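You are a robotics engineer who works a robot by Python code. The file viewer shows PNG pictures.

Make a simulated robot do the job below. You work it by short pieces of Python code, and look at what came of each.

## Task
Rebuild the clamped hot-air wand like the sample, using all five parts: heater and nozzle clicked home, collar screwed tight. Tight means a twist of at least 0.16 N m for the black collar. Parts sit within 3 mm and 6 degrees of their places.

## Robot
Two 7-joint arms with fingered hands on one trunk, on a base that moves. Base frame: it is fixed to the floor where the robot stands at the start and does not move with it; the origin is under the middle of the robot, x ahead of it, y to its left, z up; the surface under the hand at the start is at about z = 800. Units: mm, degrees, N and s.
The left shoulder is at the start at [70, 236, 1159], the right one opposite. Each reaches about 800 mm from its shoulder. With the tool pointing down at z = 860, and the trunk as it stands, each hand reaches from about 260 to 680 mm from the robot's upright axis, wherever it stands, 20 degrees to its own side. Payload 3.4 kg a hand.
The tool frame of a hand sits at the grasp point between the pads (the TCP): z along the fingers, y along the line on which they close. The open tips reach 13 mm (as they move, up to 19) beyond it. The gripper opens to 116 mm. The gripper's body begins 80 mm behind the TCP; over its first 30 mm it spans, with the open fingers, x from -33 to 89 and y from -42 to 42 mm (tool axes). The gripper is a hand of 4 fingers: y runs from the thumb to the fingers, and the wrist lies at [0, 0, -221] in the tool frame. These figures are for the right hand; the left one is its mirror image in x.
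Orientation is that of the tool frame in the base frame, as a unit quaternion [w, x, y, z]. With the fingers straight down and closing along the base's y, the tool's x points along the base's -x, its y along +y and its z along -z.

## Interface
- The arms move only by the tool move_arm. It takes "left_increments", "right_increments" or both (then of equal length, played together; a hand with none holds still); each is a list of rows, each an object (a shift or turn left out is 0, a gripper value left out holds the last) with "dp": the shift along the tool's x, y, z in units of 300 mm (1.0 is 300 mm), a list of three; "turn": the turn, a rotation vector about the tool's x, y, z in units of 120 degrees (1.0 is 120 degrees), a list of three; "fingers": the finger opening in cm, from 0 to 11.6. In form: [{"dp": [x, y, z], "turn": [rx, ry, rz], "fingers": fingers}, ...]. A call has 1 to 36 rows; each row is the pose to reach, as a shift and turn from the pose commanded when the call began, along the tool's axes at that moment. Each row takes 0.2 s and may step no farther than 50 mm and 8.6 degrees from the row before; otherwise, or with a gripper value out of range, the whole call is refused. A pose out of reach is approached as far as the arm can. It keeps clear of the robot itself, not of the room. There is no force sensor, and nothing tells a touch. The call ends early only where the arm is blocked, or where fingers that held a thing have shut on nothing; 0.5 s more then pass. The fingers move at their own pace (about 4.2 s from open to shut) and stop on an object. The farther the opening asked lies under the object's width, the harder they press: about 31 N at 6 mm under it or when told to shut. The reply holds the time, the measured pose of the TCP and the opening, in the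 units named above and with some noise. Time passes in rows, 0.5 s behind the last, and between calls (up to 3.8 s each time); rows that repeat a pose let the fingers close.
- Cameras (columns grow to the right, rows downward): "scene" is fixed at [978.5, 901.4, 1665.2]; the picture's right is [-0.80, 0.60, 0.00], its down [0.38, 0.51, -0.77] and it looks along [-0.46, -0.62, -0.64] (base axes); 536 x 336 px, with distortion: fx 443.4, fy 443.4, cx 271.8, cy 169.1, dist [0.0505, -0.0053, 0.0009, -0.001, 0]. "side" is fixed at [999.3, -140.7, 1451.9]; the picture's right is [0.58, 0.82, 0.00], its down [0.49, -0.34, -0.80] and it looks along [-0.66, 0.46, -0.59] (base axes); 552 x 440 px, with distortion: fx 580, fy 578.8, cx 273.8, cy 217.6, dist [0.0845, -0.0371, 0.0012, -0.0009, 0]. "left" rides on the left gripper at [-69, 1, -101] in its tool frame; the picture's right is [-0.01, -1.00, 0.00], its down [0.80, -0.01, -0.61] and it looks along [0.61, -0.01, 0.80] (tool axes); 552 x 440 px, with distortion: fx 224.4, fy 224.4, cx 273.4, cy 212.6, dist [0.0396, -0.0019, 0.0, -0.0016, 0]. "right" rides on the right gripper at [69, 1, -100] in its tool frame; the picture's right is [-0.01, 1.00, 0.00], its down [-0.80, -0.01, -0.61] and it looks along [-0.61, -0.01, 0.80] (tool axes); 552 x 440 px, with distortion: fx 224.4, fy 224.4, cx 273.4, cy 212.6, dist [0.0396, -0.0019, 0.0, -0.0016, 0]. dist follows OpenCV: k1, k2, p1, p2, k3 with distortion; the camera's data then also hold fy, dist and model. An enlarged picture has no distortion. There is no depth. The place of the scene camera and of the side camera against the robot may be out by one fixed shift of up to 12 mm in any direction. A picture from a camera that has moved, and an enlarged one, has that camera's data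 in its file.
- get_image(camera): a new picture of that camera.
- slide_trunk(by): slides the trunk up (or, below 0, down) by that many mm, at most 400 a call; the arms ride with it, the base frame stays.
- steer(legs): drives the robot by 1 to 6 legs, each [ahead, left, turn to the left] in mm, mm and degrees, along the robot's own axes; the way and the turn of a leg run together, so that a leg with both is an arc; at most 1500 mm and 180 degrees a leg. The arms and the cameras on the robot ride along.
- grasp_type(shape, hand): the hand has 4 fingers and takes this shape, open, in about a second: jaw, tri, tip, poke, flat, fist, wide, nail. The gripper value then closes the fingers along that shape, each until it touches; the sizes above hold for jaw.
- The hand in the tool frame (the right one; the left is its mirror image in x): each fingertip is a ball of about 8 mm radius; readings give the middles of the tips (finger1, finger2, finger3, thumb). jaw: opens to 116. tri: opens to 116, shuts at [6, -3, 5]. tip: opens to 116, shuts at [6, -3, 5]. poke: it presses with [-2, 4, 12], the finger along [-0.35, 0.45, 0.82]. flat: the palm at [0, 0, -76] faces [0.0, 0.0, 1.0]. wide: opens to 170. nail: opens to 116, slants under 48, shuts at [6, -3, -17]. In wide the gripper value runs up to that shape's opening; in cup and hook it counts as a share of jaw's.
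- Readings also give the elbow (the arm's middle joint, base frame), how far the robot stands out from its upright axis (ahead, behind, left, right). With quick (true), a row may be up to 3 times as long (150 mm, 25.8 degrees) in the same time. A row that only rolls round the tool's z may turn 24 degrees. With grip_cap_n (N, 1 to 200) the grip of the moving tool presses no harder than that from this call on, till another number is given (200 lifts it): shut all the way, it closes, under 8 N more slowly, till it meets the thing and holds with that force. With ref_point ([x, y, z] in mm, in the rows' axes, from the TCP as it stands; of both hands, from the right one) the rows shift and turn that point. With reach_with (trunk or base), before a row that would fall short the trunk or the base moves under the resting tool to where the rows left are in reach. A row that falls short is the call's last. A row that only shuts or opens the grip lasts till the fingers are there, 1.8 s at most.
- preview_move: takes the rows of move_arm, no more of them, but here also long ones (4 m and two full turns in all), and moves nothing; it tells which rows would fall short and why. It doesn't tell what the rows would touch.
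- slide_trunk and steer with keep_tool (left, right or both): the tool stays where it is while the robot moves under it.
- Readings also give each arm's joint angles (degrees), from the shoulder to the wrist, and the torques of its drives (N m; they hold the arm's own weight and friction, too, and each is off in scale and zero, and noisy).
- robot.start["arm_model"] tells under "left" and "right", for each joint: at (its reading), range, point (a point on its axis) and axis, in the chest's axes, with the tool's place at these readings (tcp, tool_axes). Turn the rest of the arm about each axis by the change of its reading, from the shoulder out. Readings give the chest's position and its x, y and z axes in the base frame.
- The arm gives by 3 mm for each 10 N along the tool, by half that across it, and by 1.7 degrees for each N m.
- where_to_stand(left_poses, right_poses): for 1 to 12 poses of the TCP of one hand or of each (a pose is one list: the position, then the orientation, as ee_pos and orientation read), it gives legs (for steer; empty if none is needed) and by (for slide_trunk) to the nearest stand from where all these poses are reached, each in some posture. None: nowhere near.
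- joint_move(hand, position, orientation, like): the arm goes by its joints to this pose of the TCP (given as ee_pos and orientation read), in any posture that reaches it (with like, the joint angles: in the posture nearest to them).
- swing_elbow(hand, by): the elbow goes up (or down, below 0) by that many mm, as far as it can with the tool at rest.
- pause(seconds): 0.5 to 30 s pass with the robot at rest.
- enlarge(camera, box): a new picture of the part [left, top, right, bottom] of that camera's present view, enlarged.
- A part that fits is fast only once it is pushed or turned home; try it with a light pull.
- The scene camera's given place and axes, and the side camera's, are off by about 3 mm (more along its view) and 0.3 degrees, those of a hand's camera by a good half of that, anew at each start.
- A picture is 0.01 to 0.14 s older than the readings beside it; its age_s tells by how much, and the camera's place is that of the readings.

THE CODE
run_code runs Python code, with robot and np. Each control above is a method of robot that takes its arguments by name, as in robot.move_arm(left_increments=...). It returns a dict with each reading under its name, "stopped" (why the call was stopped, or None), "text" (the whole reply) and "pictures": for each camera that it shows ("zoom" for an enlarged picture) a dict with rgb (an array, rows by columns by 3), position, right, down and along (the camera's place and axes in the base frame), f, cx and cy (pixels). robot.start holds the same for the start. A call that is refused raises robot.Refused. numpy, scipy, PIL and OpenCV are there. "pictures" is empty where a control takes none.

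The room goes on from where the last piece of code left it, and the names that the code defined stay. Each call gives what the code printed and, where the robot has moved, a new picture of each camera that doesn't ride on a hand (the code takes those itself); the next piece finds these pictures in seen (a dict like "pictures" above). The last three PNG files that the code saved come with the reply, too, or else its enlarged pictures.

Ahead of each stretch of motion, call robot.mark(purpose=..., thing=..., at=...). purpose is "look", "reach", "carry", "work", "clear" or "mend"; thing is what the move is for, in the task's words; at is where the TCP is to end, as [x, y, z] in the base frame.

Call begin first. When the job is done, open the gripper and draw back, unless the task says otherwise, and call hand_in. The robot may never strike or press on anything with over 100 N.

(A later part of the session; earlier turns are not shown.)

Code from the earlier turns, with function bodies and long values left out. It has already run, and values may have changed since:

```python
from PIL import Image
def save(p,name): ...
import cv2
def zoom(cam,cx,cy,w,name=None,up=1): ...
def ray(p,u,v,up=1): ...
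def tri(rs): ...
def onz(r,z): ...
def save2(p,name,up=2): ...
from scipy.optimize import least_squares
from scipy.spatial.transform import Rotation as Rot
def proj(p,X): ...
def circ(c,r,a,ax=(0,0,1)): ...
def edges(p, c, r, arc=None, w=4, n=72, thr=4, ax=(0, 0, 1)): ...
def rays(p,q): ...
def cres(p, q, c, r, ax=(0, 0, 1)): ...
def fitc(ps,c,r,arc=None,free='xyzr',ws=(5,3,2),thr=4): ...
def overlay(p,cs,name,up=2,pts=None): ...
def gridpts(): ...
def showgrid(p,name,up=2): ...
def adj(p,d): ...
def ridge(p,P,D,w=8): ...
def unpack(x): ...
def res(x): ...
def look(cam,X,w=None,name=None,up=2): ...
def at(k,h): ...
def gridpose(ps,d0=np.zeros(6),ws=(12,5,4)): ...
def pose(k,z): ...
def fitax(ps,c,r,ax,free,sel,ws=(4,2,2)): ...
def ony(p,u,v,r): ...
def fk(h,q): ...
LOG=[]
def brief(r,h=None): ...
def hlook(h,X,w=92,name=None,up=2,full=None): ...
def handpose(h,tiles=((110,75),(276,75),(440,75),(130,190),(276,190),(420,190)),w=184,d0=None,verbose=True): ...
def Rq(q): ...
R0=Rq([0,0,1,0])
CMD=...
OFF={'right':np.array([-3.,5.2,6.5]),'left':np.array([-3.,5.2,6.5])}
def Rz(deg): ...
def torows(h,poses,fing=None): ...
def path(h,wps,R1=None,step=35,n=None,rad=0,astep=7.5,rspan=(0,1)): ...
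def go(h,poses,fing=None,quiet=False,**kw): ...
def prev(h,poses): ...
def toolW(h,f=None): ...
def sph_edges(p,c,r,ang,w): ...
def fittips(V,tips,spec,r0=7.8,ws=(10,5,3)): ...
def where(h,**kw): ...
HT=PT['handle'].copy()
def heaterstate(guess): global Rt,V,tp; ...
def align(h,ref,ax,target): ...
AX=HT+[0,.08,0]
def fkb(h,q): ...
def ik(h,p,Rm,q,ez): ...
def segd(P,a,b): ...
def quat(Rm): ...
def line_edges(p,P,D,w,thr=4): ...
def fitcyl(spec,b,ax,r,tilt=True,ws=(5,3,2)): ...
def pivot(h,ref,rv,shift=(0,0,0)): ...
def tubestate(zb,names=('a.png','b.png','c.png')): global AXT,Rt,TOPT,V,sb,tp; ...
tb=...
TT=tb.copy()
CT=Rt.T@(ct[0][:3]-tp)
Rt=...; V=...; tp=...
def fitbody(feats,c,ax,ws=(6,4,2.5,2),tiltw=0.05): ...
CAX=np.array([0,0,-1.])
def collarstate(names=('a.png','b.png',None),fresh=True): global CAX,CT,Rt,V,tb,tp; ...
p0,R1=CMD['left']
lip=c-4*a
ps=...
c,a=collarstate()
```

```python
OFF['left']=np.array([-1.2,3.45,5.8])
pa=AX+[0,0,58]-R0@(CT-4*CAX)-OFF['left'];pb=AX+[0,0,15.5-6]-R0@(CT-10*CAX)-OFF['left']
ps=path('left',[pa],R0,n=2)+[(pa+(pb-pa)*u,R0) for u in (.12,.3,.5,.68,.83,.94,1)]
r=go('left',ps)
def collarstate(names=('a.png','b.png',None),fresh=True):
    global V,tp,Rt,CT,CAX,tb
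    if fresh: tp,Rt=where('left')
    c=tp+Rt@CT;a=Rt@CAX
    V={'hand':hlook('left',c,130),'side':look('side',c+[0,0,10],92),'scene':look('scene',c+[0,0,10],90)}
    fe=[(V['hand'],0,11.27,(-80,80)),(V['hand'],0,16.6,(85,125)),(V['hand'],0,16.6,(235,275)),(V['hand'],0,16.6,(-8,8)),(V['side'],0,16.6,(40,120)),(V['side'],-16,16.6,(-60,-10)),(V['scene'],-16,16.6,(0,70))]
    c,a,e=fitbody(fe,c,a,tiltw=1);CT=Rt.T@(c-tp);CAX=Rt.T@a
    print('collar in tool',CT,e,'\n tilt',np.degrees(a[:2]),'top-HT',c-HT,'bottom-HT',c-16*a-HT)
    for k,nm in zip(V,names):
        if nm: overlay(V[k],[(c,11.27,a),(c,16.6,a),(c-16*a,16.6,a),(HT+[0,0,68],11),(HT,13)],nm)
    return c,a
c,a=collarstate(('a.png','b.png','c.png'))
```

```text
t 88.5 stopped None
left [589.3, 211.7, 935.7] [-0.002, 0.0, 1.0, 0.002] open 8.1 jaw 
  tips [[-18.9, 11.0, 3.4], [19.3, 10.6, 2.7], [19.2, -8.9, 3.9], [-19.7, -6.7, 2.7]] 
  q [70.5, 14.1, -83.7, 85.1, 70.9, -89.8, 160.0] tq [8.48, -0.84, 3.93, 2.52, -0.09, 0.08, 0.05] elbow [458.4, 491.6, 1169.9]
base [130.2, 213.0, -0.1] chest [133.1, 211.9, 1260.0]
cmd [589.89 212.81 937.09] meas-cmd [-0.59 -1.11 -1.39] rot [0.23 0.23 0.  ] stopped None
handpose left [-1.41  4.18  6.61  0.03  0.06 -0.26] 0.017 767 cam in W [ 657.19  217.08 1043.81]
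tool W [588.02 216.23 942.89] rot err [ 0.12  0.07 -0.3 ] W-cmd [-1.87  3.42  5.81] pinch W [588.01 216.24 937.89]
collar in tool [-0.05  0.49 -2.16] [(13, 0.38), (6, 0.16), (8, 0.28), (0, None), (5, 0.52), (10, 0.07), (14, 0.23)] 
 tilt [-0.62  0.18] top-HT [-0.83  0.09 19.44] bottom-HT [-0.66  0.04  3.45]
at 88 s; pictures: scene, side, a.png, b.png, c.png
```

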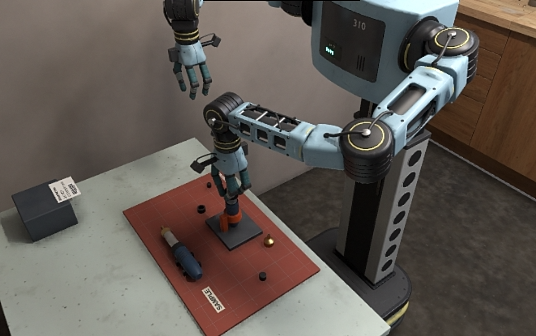

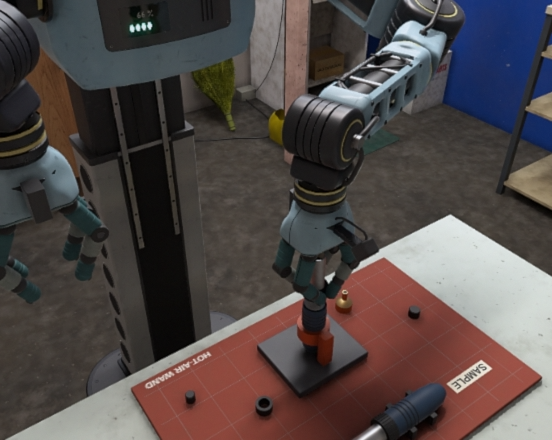

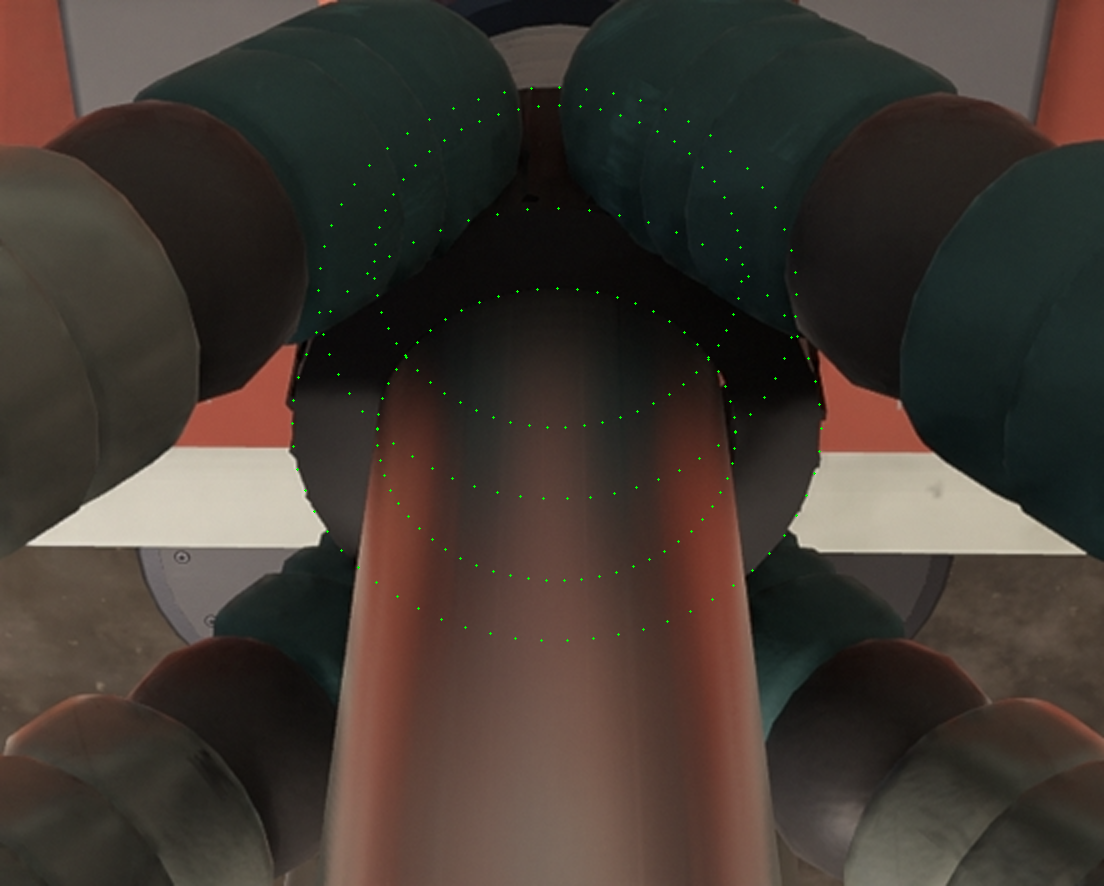

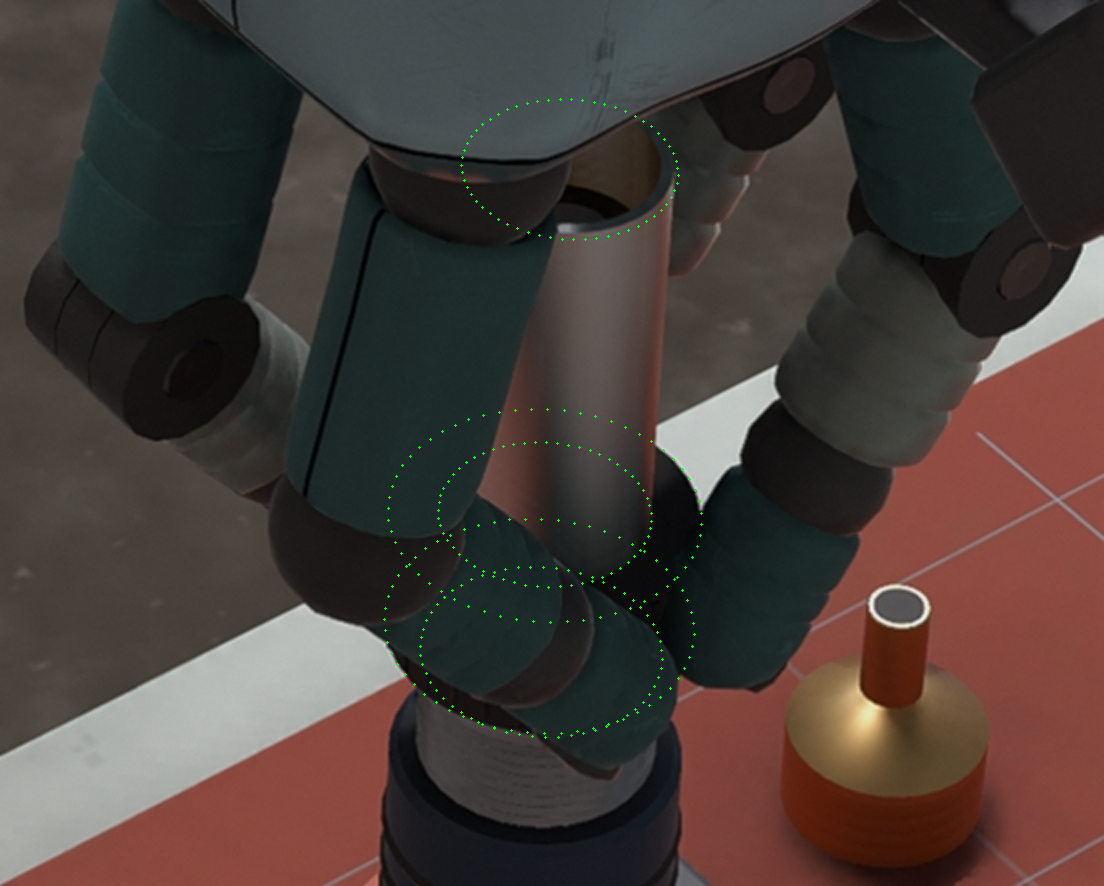

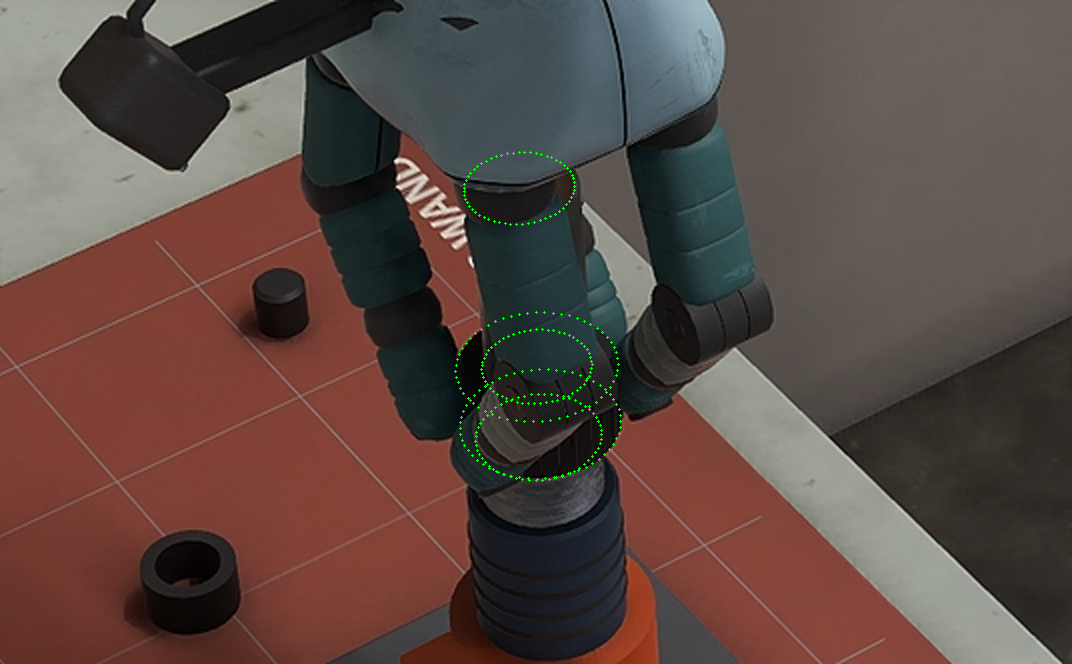

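```python
p0,R1=CMD['left']
r=go('left',[(p0+d,R1) for d in np.array([[.7,0,-.3],[.75,0,-1.2],[.75,0,-2.4],[.75,0,-3.8],[.75,0,-5.2]])],quiet=True)
c,a=collarstate((None,'b.png',None))
```

```text
cmd [590.64 212.81 931.89] meas-cmd [ 1.16 -0.61  1.21] rot [0.11 0.23 0.  ] stopped None
handpose left [-0.77  5.1   5.73  0.04 -0.02 -0.24] 0.015 718 cam in W [ 658.33  217.6  1038.53]
tool W [589.21 216.66 937.58] rot err [ 0.07  0.04 -0.3 ] W-cmd [-1.43  3.86  5.7 ] pinch W [589.21 216.67 932.58]
collar in tool [-0.03  0.5  -2.16] [(12, 0.46), (6, 0.18), (8, 0.36), (0, None), (6, 0.35), (10, 0.19), (13, 0.12)] 
 tilt [-0.72  0.12] top-HT [ 0.34  0.53 14.14] bottom-HT [ 0.55  0.5  -1.86]
at 90 s; pictures: scene, side, b.png
```

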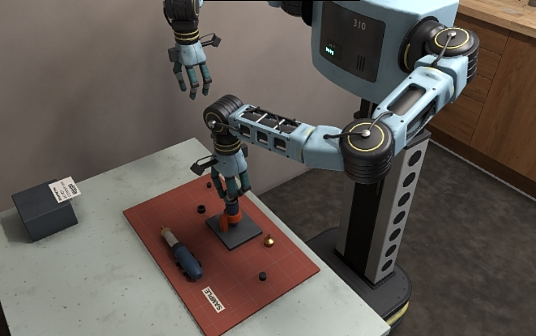

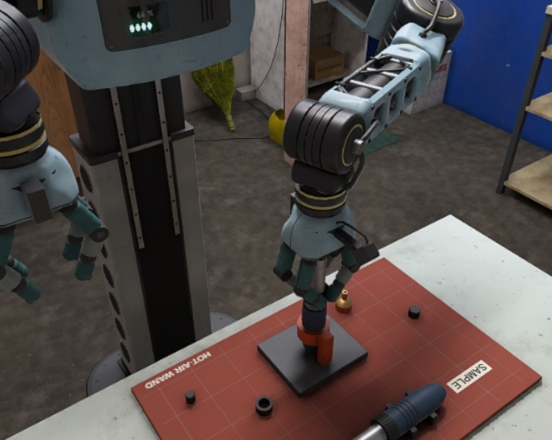

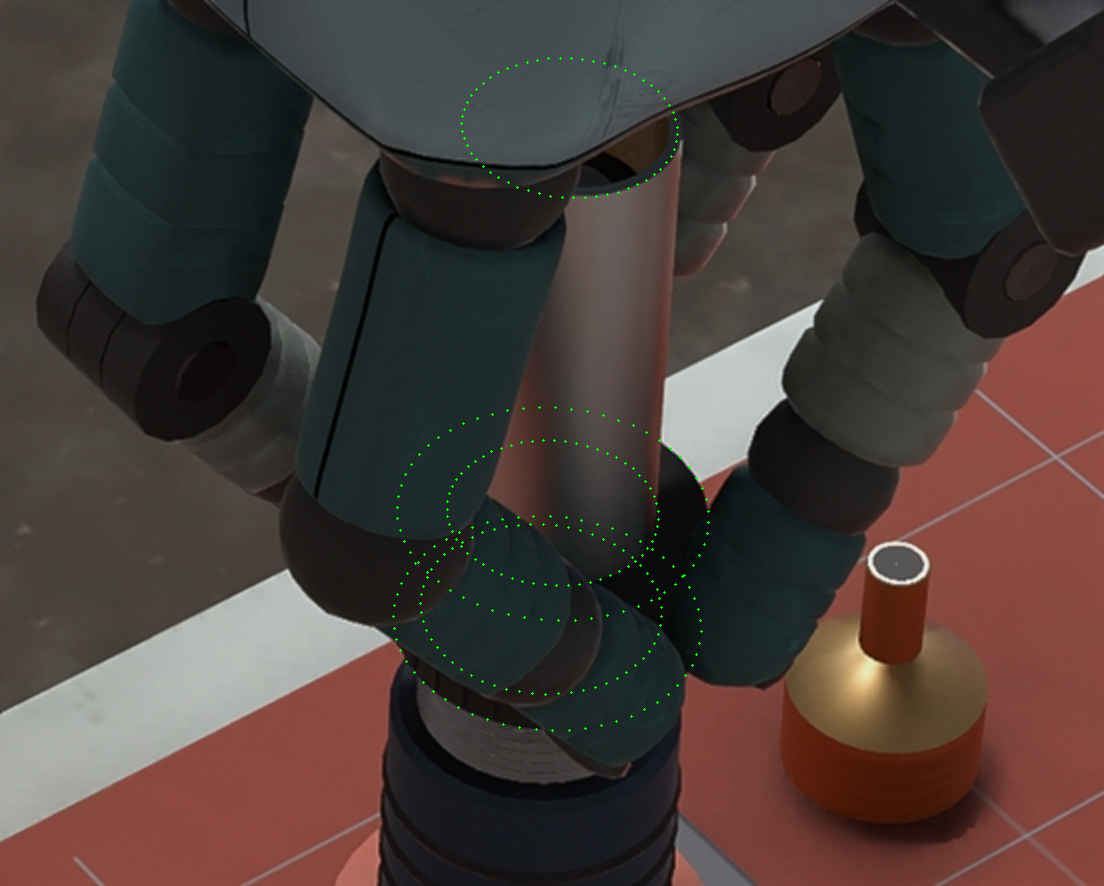

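```python
p0,R1=CMD['left']
r=go('left',[(p0+d,R1) for d in np.array([[-.35,-.3,-1],[-.35,-.3,-2.2],[-.35,-.3,-3.4],[-.35,-.3,-4.2]])],quiet=True)
c,a=collarstate((None,'b.png',None));print(r['left_joint torques'],r['left_joint angles'])
```

```text
cmd [590.29 212.51 927.69] meas-cmd [ 1.01 -0.61  2.41] rot [0.23 0.23 0.  ] stopped None
handpose left [-1.99  4.37  6.27  0.09 -0.04 -0.17] 0.014 643 cam in W [ 658.01  217.07 1034.97]
tool W [588.8  216.18 934.09] rot err [ 0.1   0.1  -0.31] W-cmd [-1.49  3.68  6.4 ] pinch W [588.79 216.19 929.09]
collar in tool [-0.11  0.42 -2.13] [(23, 0.26), (8, 0.32), (8, 0.22), (0, None), (6, 0.14), (10, 0.11), (12, 0.11)] 
 tilt [ 0.1  -0.09] top-HT [ 0.01 -0.03 10.61] bottom-HT [-0.02 -0.   -5.39]
[8.15, -0.46, 4.07, 2.77, -0.05, 0.06, 0.05] [69.7, 13.9, -84.1, 84.2, 70.3, -88.9, 159.6]
at 91 s; pictures: scene, side, b.png
```

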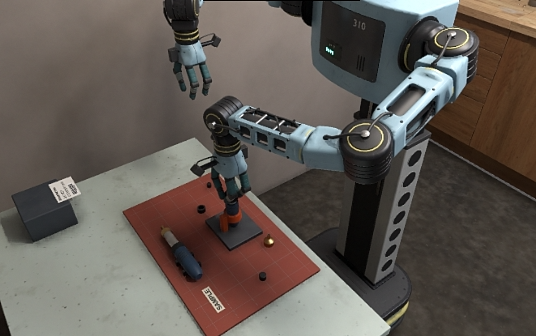

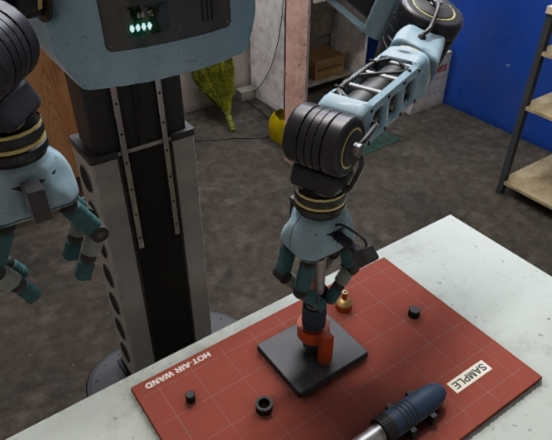

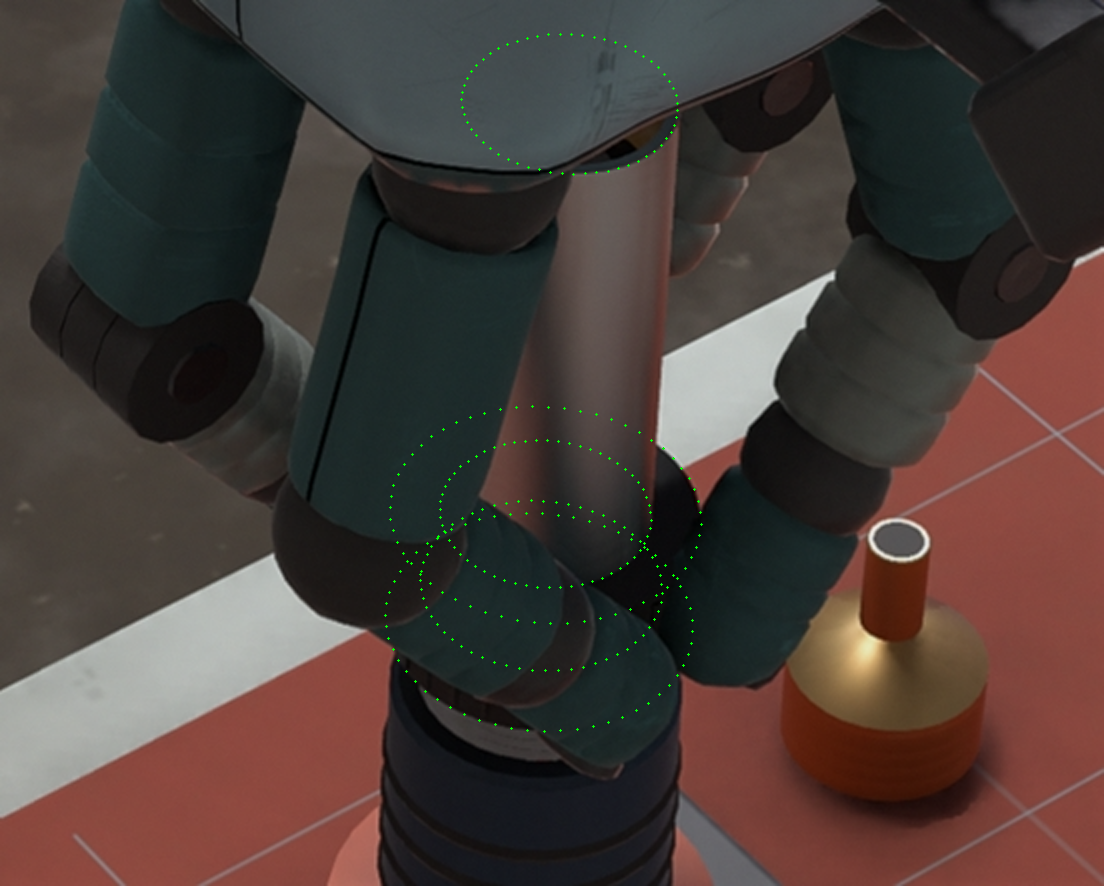

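```python
YAW=0.
def screw(deg,dz,step=16,fing=None,ease=True,**kw):
    global YAW
    p0,Rc=CMD['left'];ref=np.r_[CTX,0]
    n=max(1,int(np.ceil(abs(deg)/step)));w=np.ones(n)
    if ease and n>3: w=np.r_[.5,np.ones(n-1),.5]
    u=np.cumsum(w)/w.sum();ps=[]
    for x in u:
        Rm=Rc@Rz(deg*x);ps.append((p0+Rc@ref-Rm@ref+[0,0,dz*x],Rm))
    rows=torows('left',ps,fing)
    for row,x in zip(rows,u): row['turn']=[0,0,float(deg*x/120)]
    r=robot.move_arm(left_increments=rows,**kw);LOG.append(r)
    CMD['left']=[ps[-1][0],ps[-1][1]];YAW+=deg
    print('yaw',YAW,'t',r['time'],'stopped',r['stopped'],'meas-cmd',np.array(r['left_ee_pos'])-CMD['left'][0],'rot',np.degrees(Rot.from_matrix(Rq(r['left_orientation'])@CMD['left'][1].T).as_rotvec()),'\n q',r['left_joint angles'],'tq',r['left_joint torques'],'open',r['left_opening'],r['left_fingertips'])
    for l in r['text'].split('\n'):
        if 'allow' in l or 'reach' in l or 'block' in l: print(l)
    return r
CTX=np.array([-.1,.45])
robot.mark(purpose='work',thing='black collar',at=(CMD['left'][0]-[0,0,4.6]).tolist())
def ribs(name):
    p=hlook('left',c,100);im=(255*np.clip(np.asarray(p['rgb'],float)/90,0,1)**0.6).astype('uint8')
    Image.fromarray(cv2.resize(im,None,fx=2,fy=2,interpolation=cv2.INTER_CUBIC)).save(name)
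ribs('c.png')
r=screw(160,-1.2)
c,a=collarstate((None,'b.png',None));ribs('a.png')
```

```text
yaw 160.0 t 93.3 stopped None meas-cmd [0.07 0.19 0.71] rot [-0.11 -0.02 -0.19] 
 q [77.6, 14.5, -94.1, 84.7, 78.4, -81.6, 1.4] tq [7.24, -0.2, 3.32, 2.16, 0.43, 0.02, -0.07] open 8.1 [[-18.9, 11.0, 3.4], [19.3, 10.6, 2.7], [19.2, -8.9, 3.9], [-19.7, -6.7, 2.7]]
left joints allow a turn about the tool's z of: [170.0, -170.0]
handpose left [-1.86  4.13  6.2  -0.08 -0.03 -0.1 ] 0.016 674 cam in W [ 524.34  192.63 1034.1 ]
tool W [589.   217.09 933.16] rot err [-0.06 -0.07 -0.34] W-cmd [-1.33  3.68  6.67] pinch W [589.01 217.09 928.16]
collar in tool [-0.29  0.36 -2.48] [(29, 0.1), (8, 0.24), (8, 0.35), (8, 0.34), (10, 0.3), (10, 0.36), (10, 0.22)] 
 tilt [0.4  0.32] top-HT [-0.05  0.04 10.03] bottom-HT [-0.17 -0.05 -5.97]
at 93 s; pictures: scene, side, c.png, b.png, a.png
```

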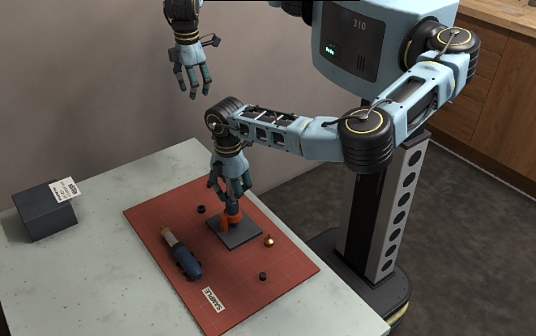

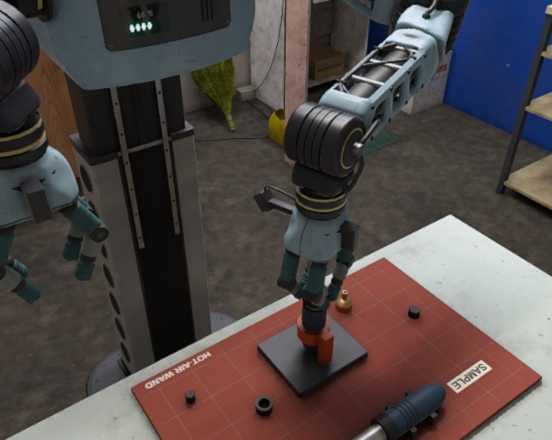

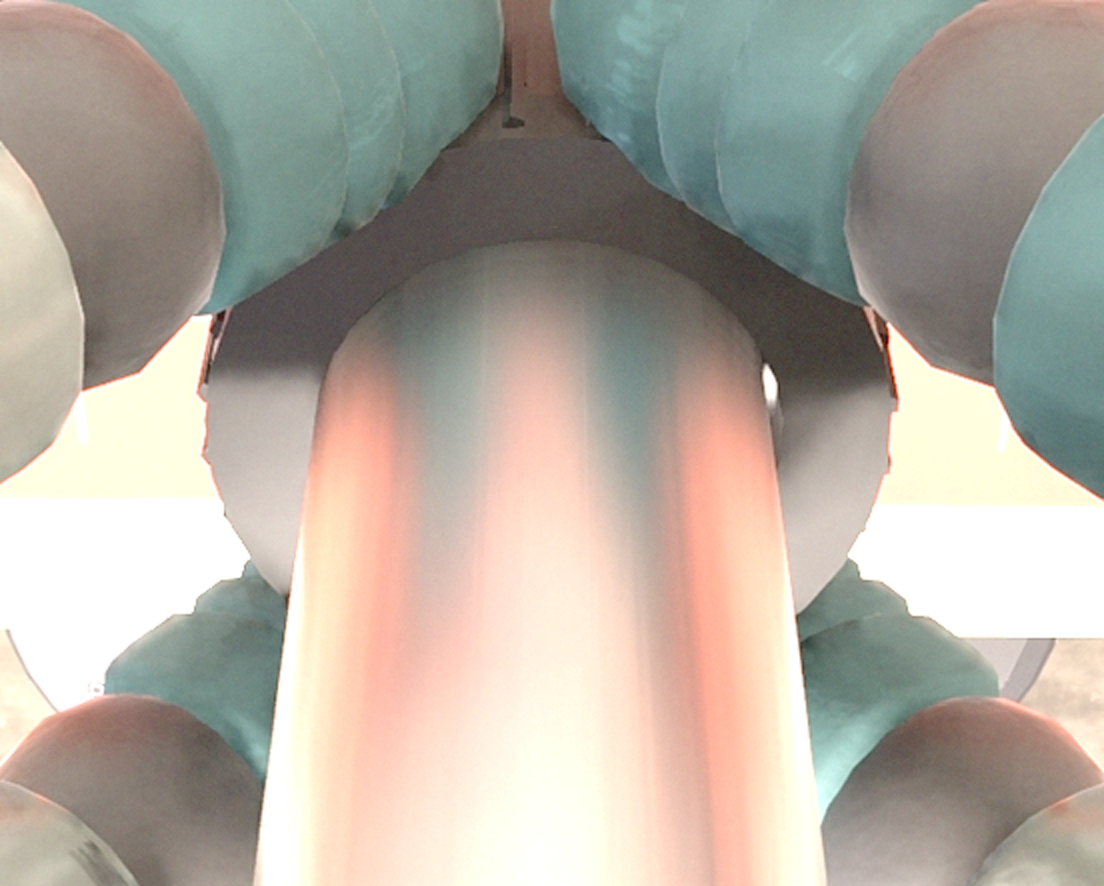

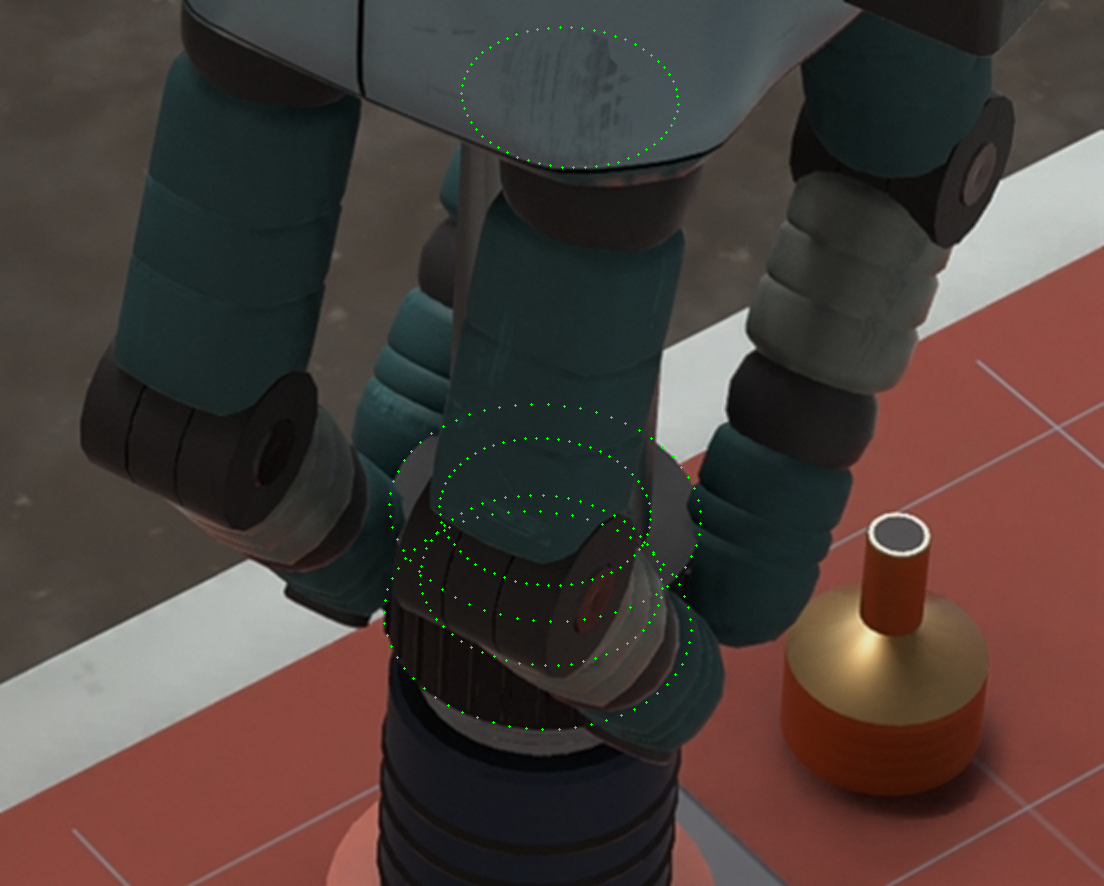

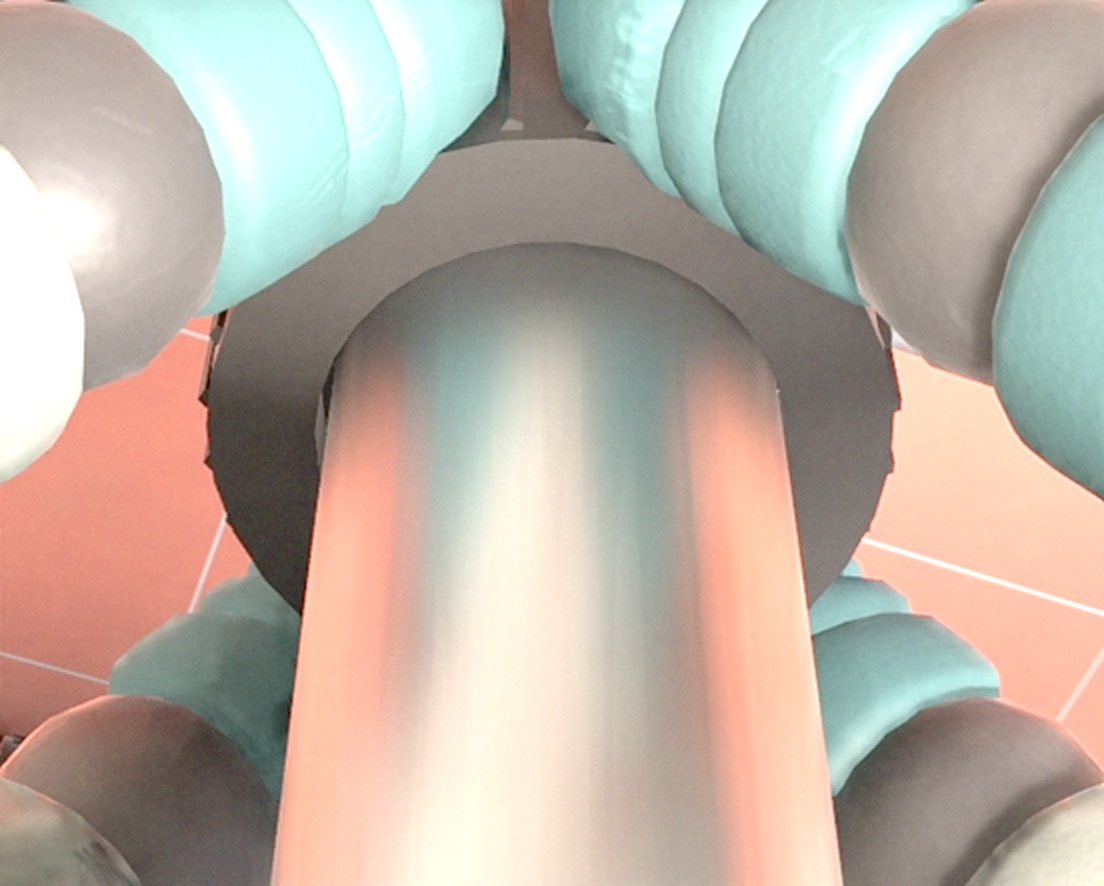

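```python
r=screw(164,-0.6,step=20.6)
c,a=collarstate((None,'b.png',None));ribs('a.png')
def collarz():
    ps_=look('side',HT+[0,0,10],92);pc=look('scene',HT+[0,0,10],90)
    out=[]
    for p,h,rad,arc in [(ps_,-16,16.6,(-60,60)),(pc,-16,16.6,(-60,60))]:
        v,e,n=fitc([p],np.r_[HT[:2],c[2]+h],rad,arc,free='z',ws=(3,2));out.append((round(v[2]-h-HT[2],2),e,n))
    print('collar top by bottom edge',out)
collarz()
```

```text
yaw 324.0 t 95.9 stopped None meas-cmd [0.22 0.47 0.81] rot [ 0.11  0.04 -0.11] 
 q [82.4, 13.5, -100.1, 84.3, 83.5, -77.5, -161.9] tq [7.85, -0.98, 3.97, 1.31, 0.15, -0.01, -0.02] open 8.0 [[-18.9, 11.0, 3.4], [18.9, 8.3, 2.9], [19.2, -8.9, 3.9], [-19.7, -6.7, 2.7]]
left joints allow a turn about the tool's z of: [10.0, -340.0]
handpose left [-2.49  4.74  6.7   0.15 -0.04 -0.24] 0.014 379 cam in W [ 643.81  257.64 1033.7 ]
tool W [588.81 216.28 932.53] rot err [ 0.04 -0.15 -0.33] W-cmd [-1.76  3.74  6.64] pinch W [588.83 216.28 927.53]
collar in tool [-0.3   0.25 -2.28] [(21, 0.15), (8, 0.28), (7, 0.24), (5, 0.56), (0, None), (9, 0.18), (4, 0.28)] 
 tilt [-0.21 -0.15] top-HT [0.01 0.03 9.21] bottom-HT [ 0.07  0.07 -6.79]
collar top by bottom edge [(np.float64(9.28), 0.1, [63]), (np.float64(9.2), 0.34, [28])]
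at 96 s; pictures: scene, side, b.png, a.png
```

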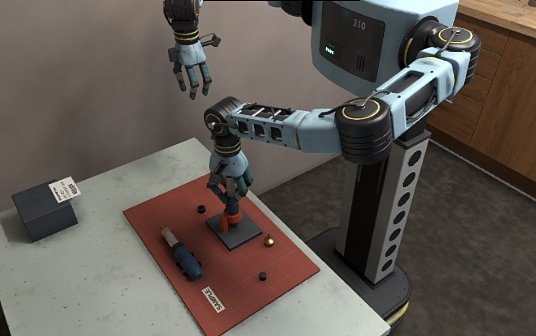

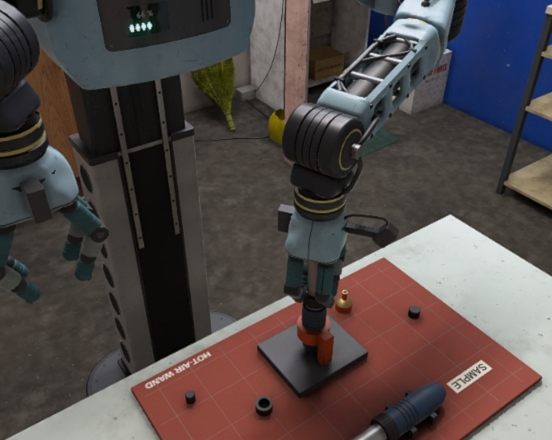

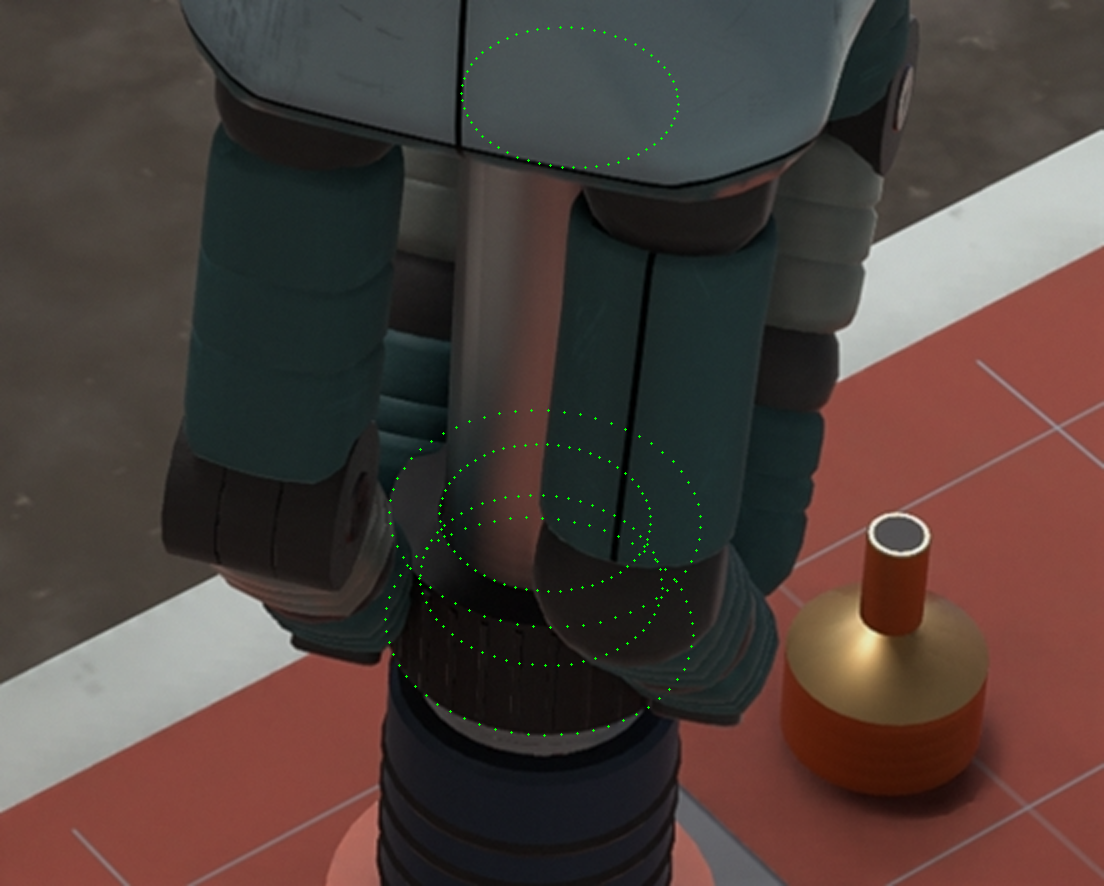

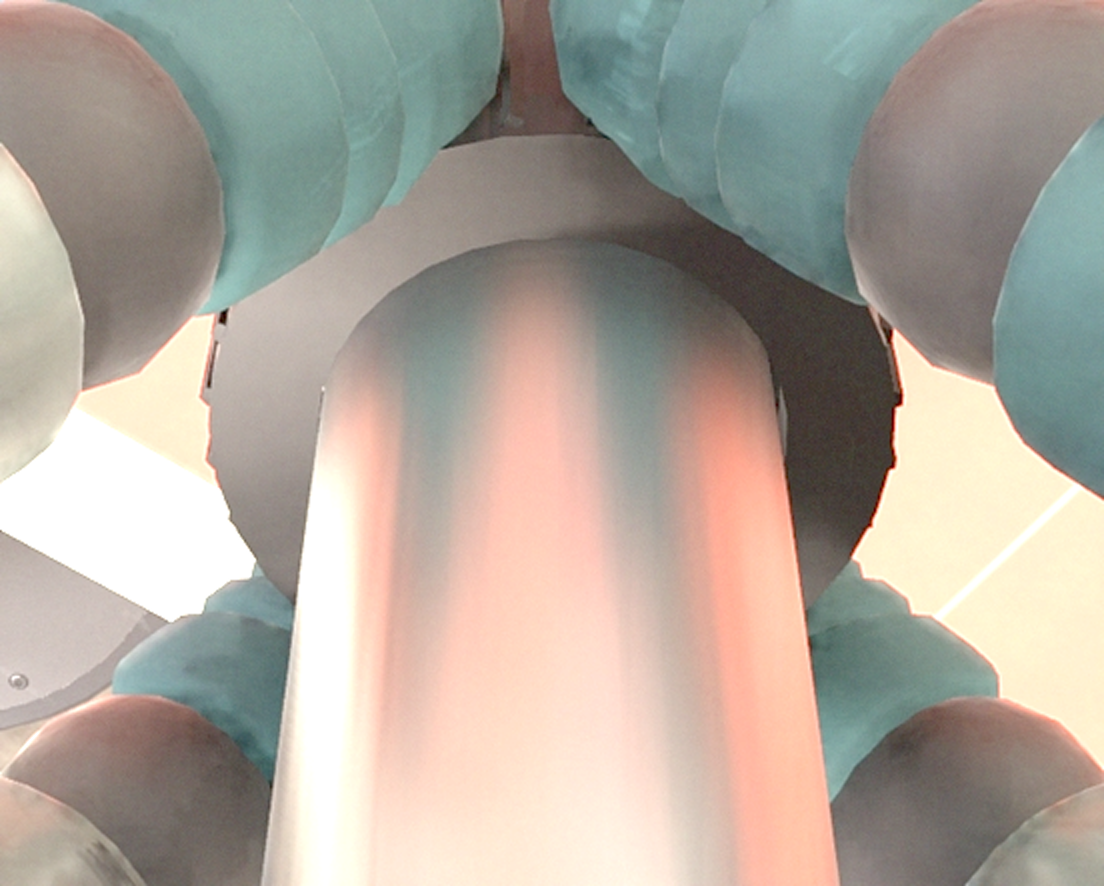

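```python
def regrip(back,dz=0.5,cap=14):
    p0,Rc=CMD['left']
    go('left',[(p0,Rc)],30,quiet=True)
    screw(-back,dz,step=23.6)
    tp,Rt=where('left');e=tp+Rt@np.r_[CTX,0]-HT;print('centre err',e)
    p0,Rc=CMD['left'];d=-np.r_[e[:2],0]
    if np.linalg.norm(d)>2: raise Exception('off centre')
    if np.linalg.norm(d)>.5: r=go('left',[(p0+d,Rc)]*2,[24,0],quiet=True,grip_cap_n=cap)
    else: r=go('left',[(p0,Rc)],0,quiet=True,grip_cap_n=cap)
    print('open',r['left_opening'],r['left_fingertips'],r['left_joint torques'])
    return r
CTX=np.array([-.2,.35])
r=regrip(328)
c,a=collarstate((None,None,None));collarz();ribs('c.png')
if 5<r['left_opening']<13:
    r=screw(328,-1.4,step=22)
    c,a=collarstate((None,'b.png',None));ribs('a.png');collarz()
```

```text
cmd [590.58 212.53 925.89] meas-cmd [-0.48 -1.83  0.51] rot [ 0.04 -0.11  0.  ] stopped None
yaw -4.0 t 100.4 stopped None meas-cmd [0.14 1.13 0.71] rot [0.22 0.24 0.01] 
 q [69.8, 13.9, -84.6, 84.0, 70.5, -88.5, 163.5] tq [8.48, -1.28, 4.12, 2.17, -0.09, -0.03, 0.05] open 29.7 [[-19.1, 23.7, 4.6], [19.3, 23.2, 5.2], [19.4, -23.6, 4.9], [-18.3, -23.0, 4.9]]
left joints allow a turn about the tool's z of: [330.0, -10.0]
handpose left [-1.23  4.85  5.28  0.06 -0.14 -0.34] 0.016 695 cam in W [ 657.77  222.25 1032.48]
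tool W [588.54 216.64 931.75] rot err [ 0.05  0.23 -0.45] W-cmd [-1.81  4.07  5.37] pinch W [588.52 216.65 926.75]
centre err [-0.18  0.38  6.15]
cmd [590.36 212.57 926.39] meas-cmd [-0.86  0.13 -1.89] rot [ 0.22  0.35 -0.1 ] stopped None
open 9.1 [[-18.0, 9.4, 3.0], [19.4, 8.5, 2.3], [18.7, -10.2, 4.4], [-19.4, -10.2, 2.9]] [9.97, -1.96, 5.29, 2.61, -0.19, 0.44, -0.04]
handpose left [-2.12  4.1   4.64  0.2   0.02 -0.25] 0.016 655 cam in W [ 657.88  222.5  1031.34]
tool W [588.63 216.99 930.62] rot err [ 0.14  0.25 -0.4 ] W-cmd [-1.73  4.42  4.24] pinch W [588.61 217.   925.62]
collar in tool [ 0.08  0.02 -2.73] [(6, 0.66), (5, 0.13), (0, None), (3, 0.15), (9, 0.4), (4, 0.39), (6, 0.43)] 
 tilt [-0.02 -2.8 ] top-HT [-0.34  0.37  7.75] bottom-HT [-0.34  1.15 -8.23]
collar top by bottom edge [(np.float64(7.4), 0.49, [12]), (np.float64(6.57), 0.52, [39])]
yaw 324.0 t 105.9 stopped None meas-cmd [-0.88  0.07 -1.09] rot [0.07 0.14 0.11] 
 q [82.6, 13.3, -100.9, 84.0, 84.0, -76.7, -161.8] tq [10.61, -0.02, 5.58, 0.84, -0.49, 0.63, -0.06] open 8.8 [[-18.0, 9.4, 3.0], [19.4, 8.5, 2.3], [18.7, -10.2, 4.4], [-20.4, -9.3, 3.0]]
left joints allow a turn about the tool's z of: [10.0, -340.0]
handpose left [-1.67  5.23  7.43  0.15  0.09 -0.11] 0.015 430 cam in W [ 643.73  258.53 1030.13]
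tool W [588.5  216.79 929.25] rot err [-0.04  0.09 -0.07] W-cmd [-2.08  4.26  4.26] pinch W [588.49 216.79 924.25]
collar in tool [-0.2  -0.36 -3.69] [(16, 0.13), (5, 0.18), (1, 0.48), (4, 0.12), (0, None), (6, 0.5), (1, 0.34)] 
 tilt [-0.06 -2.19] top-HT [-0.03 -0.    7.34] bottom-HT [-0.01  0.61 -8.65]
collar top by bottom edge [(np.float64(7.86), 0.17, [57]), (np.float64(6.77), 0.47, [21])]
at 106 s; pictures: scene, side, c.png, b.png, a.png
```

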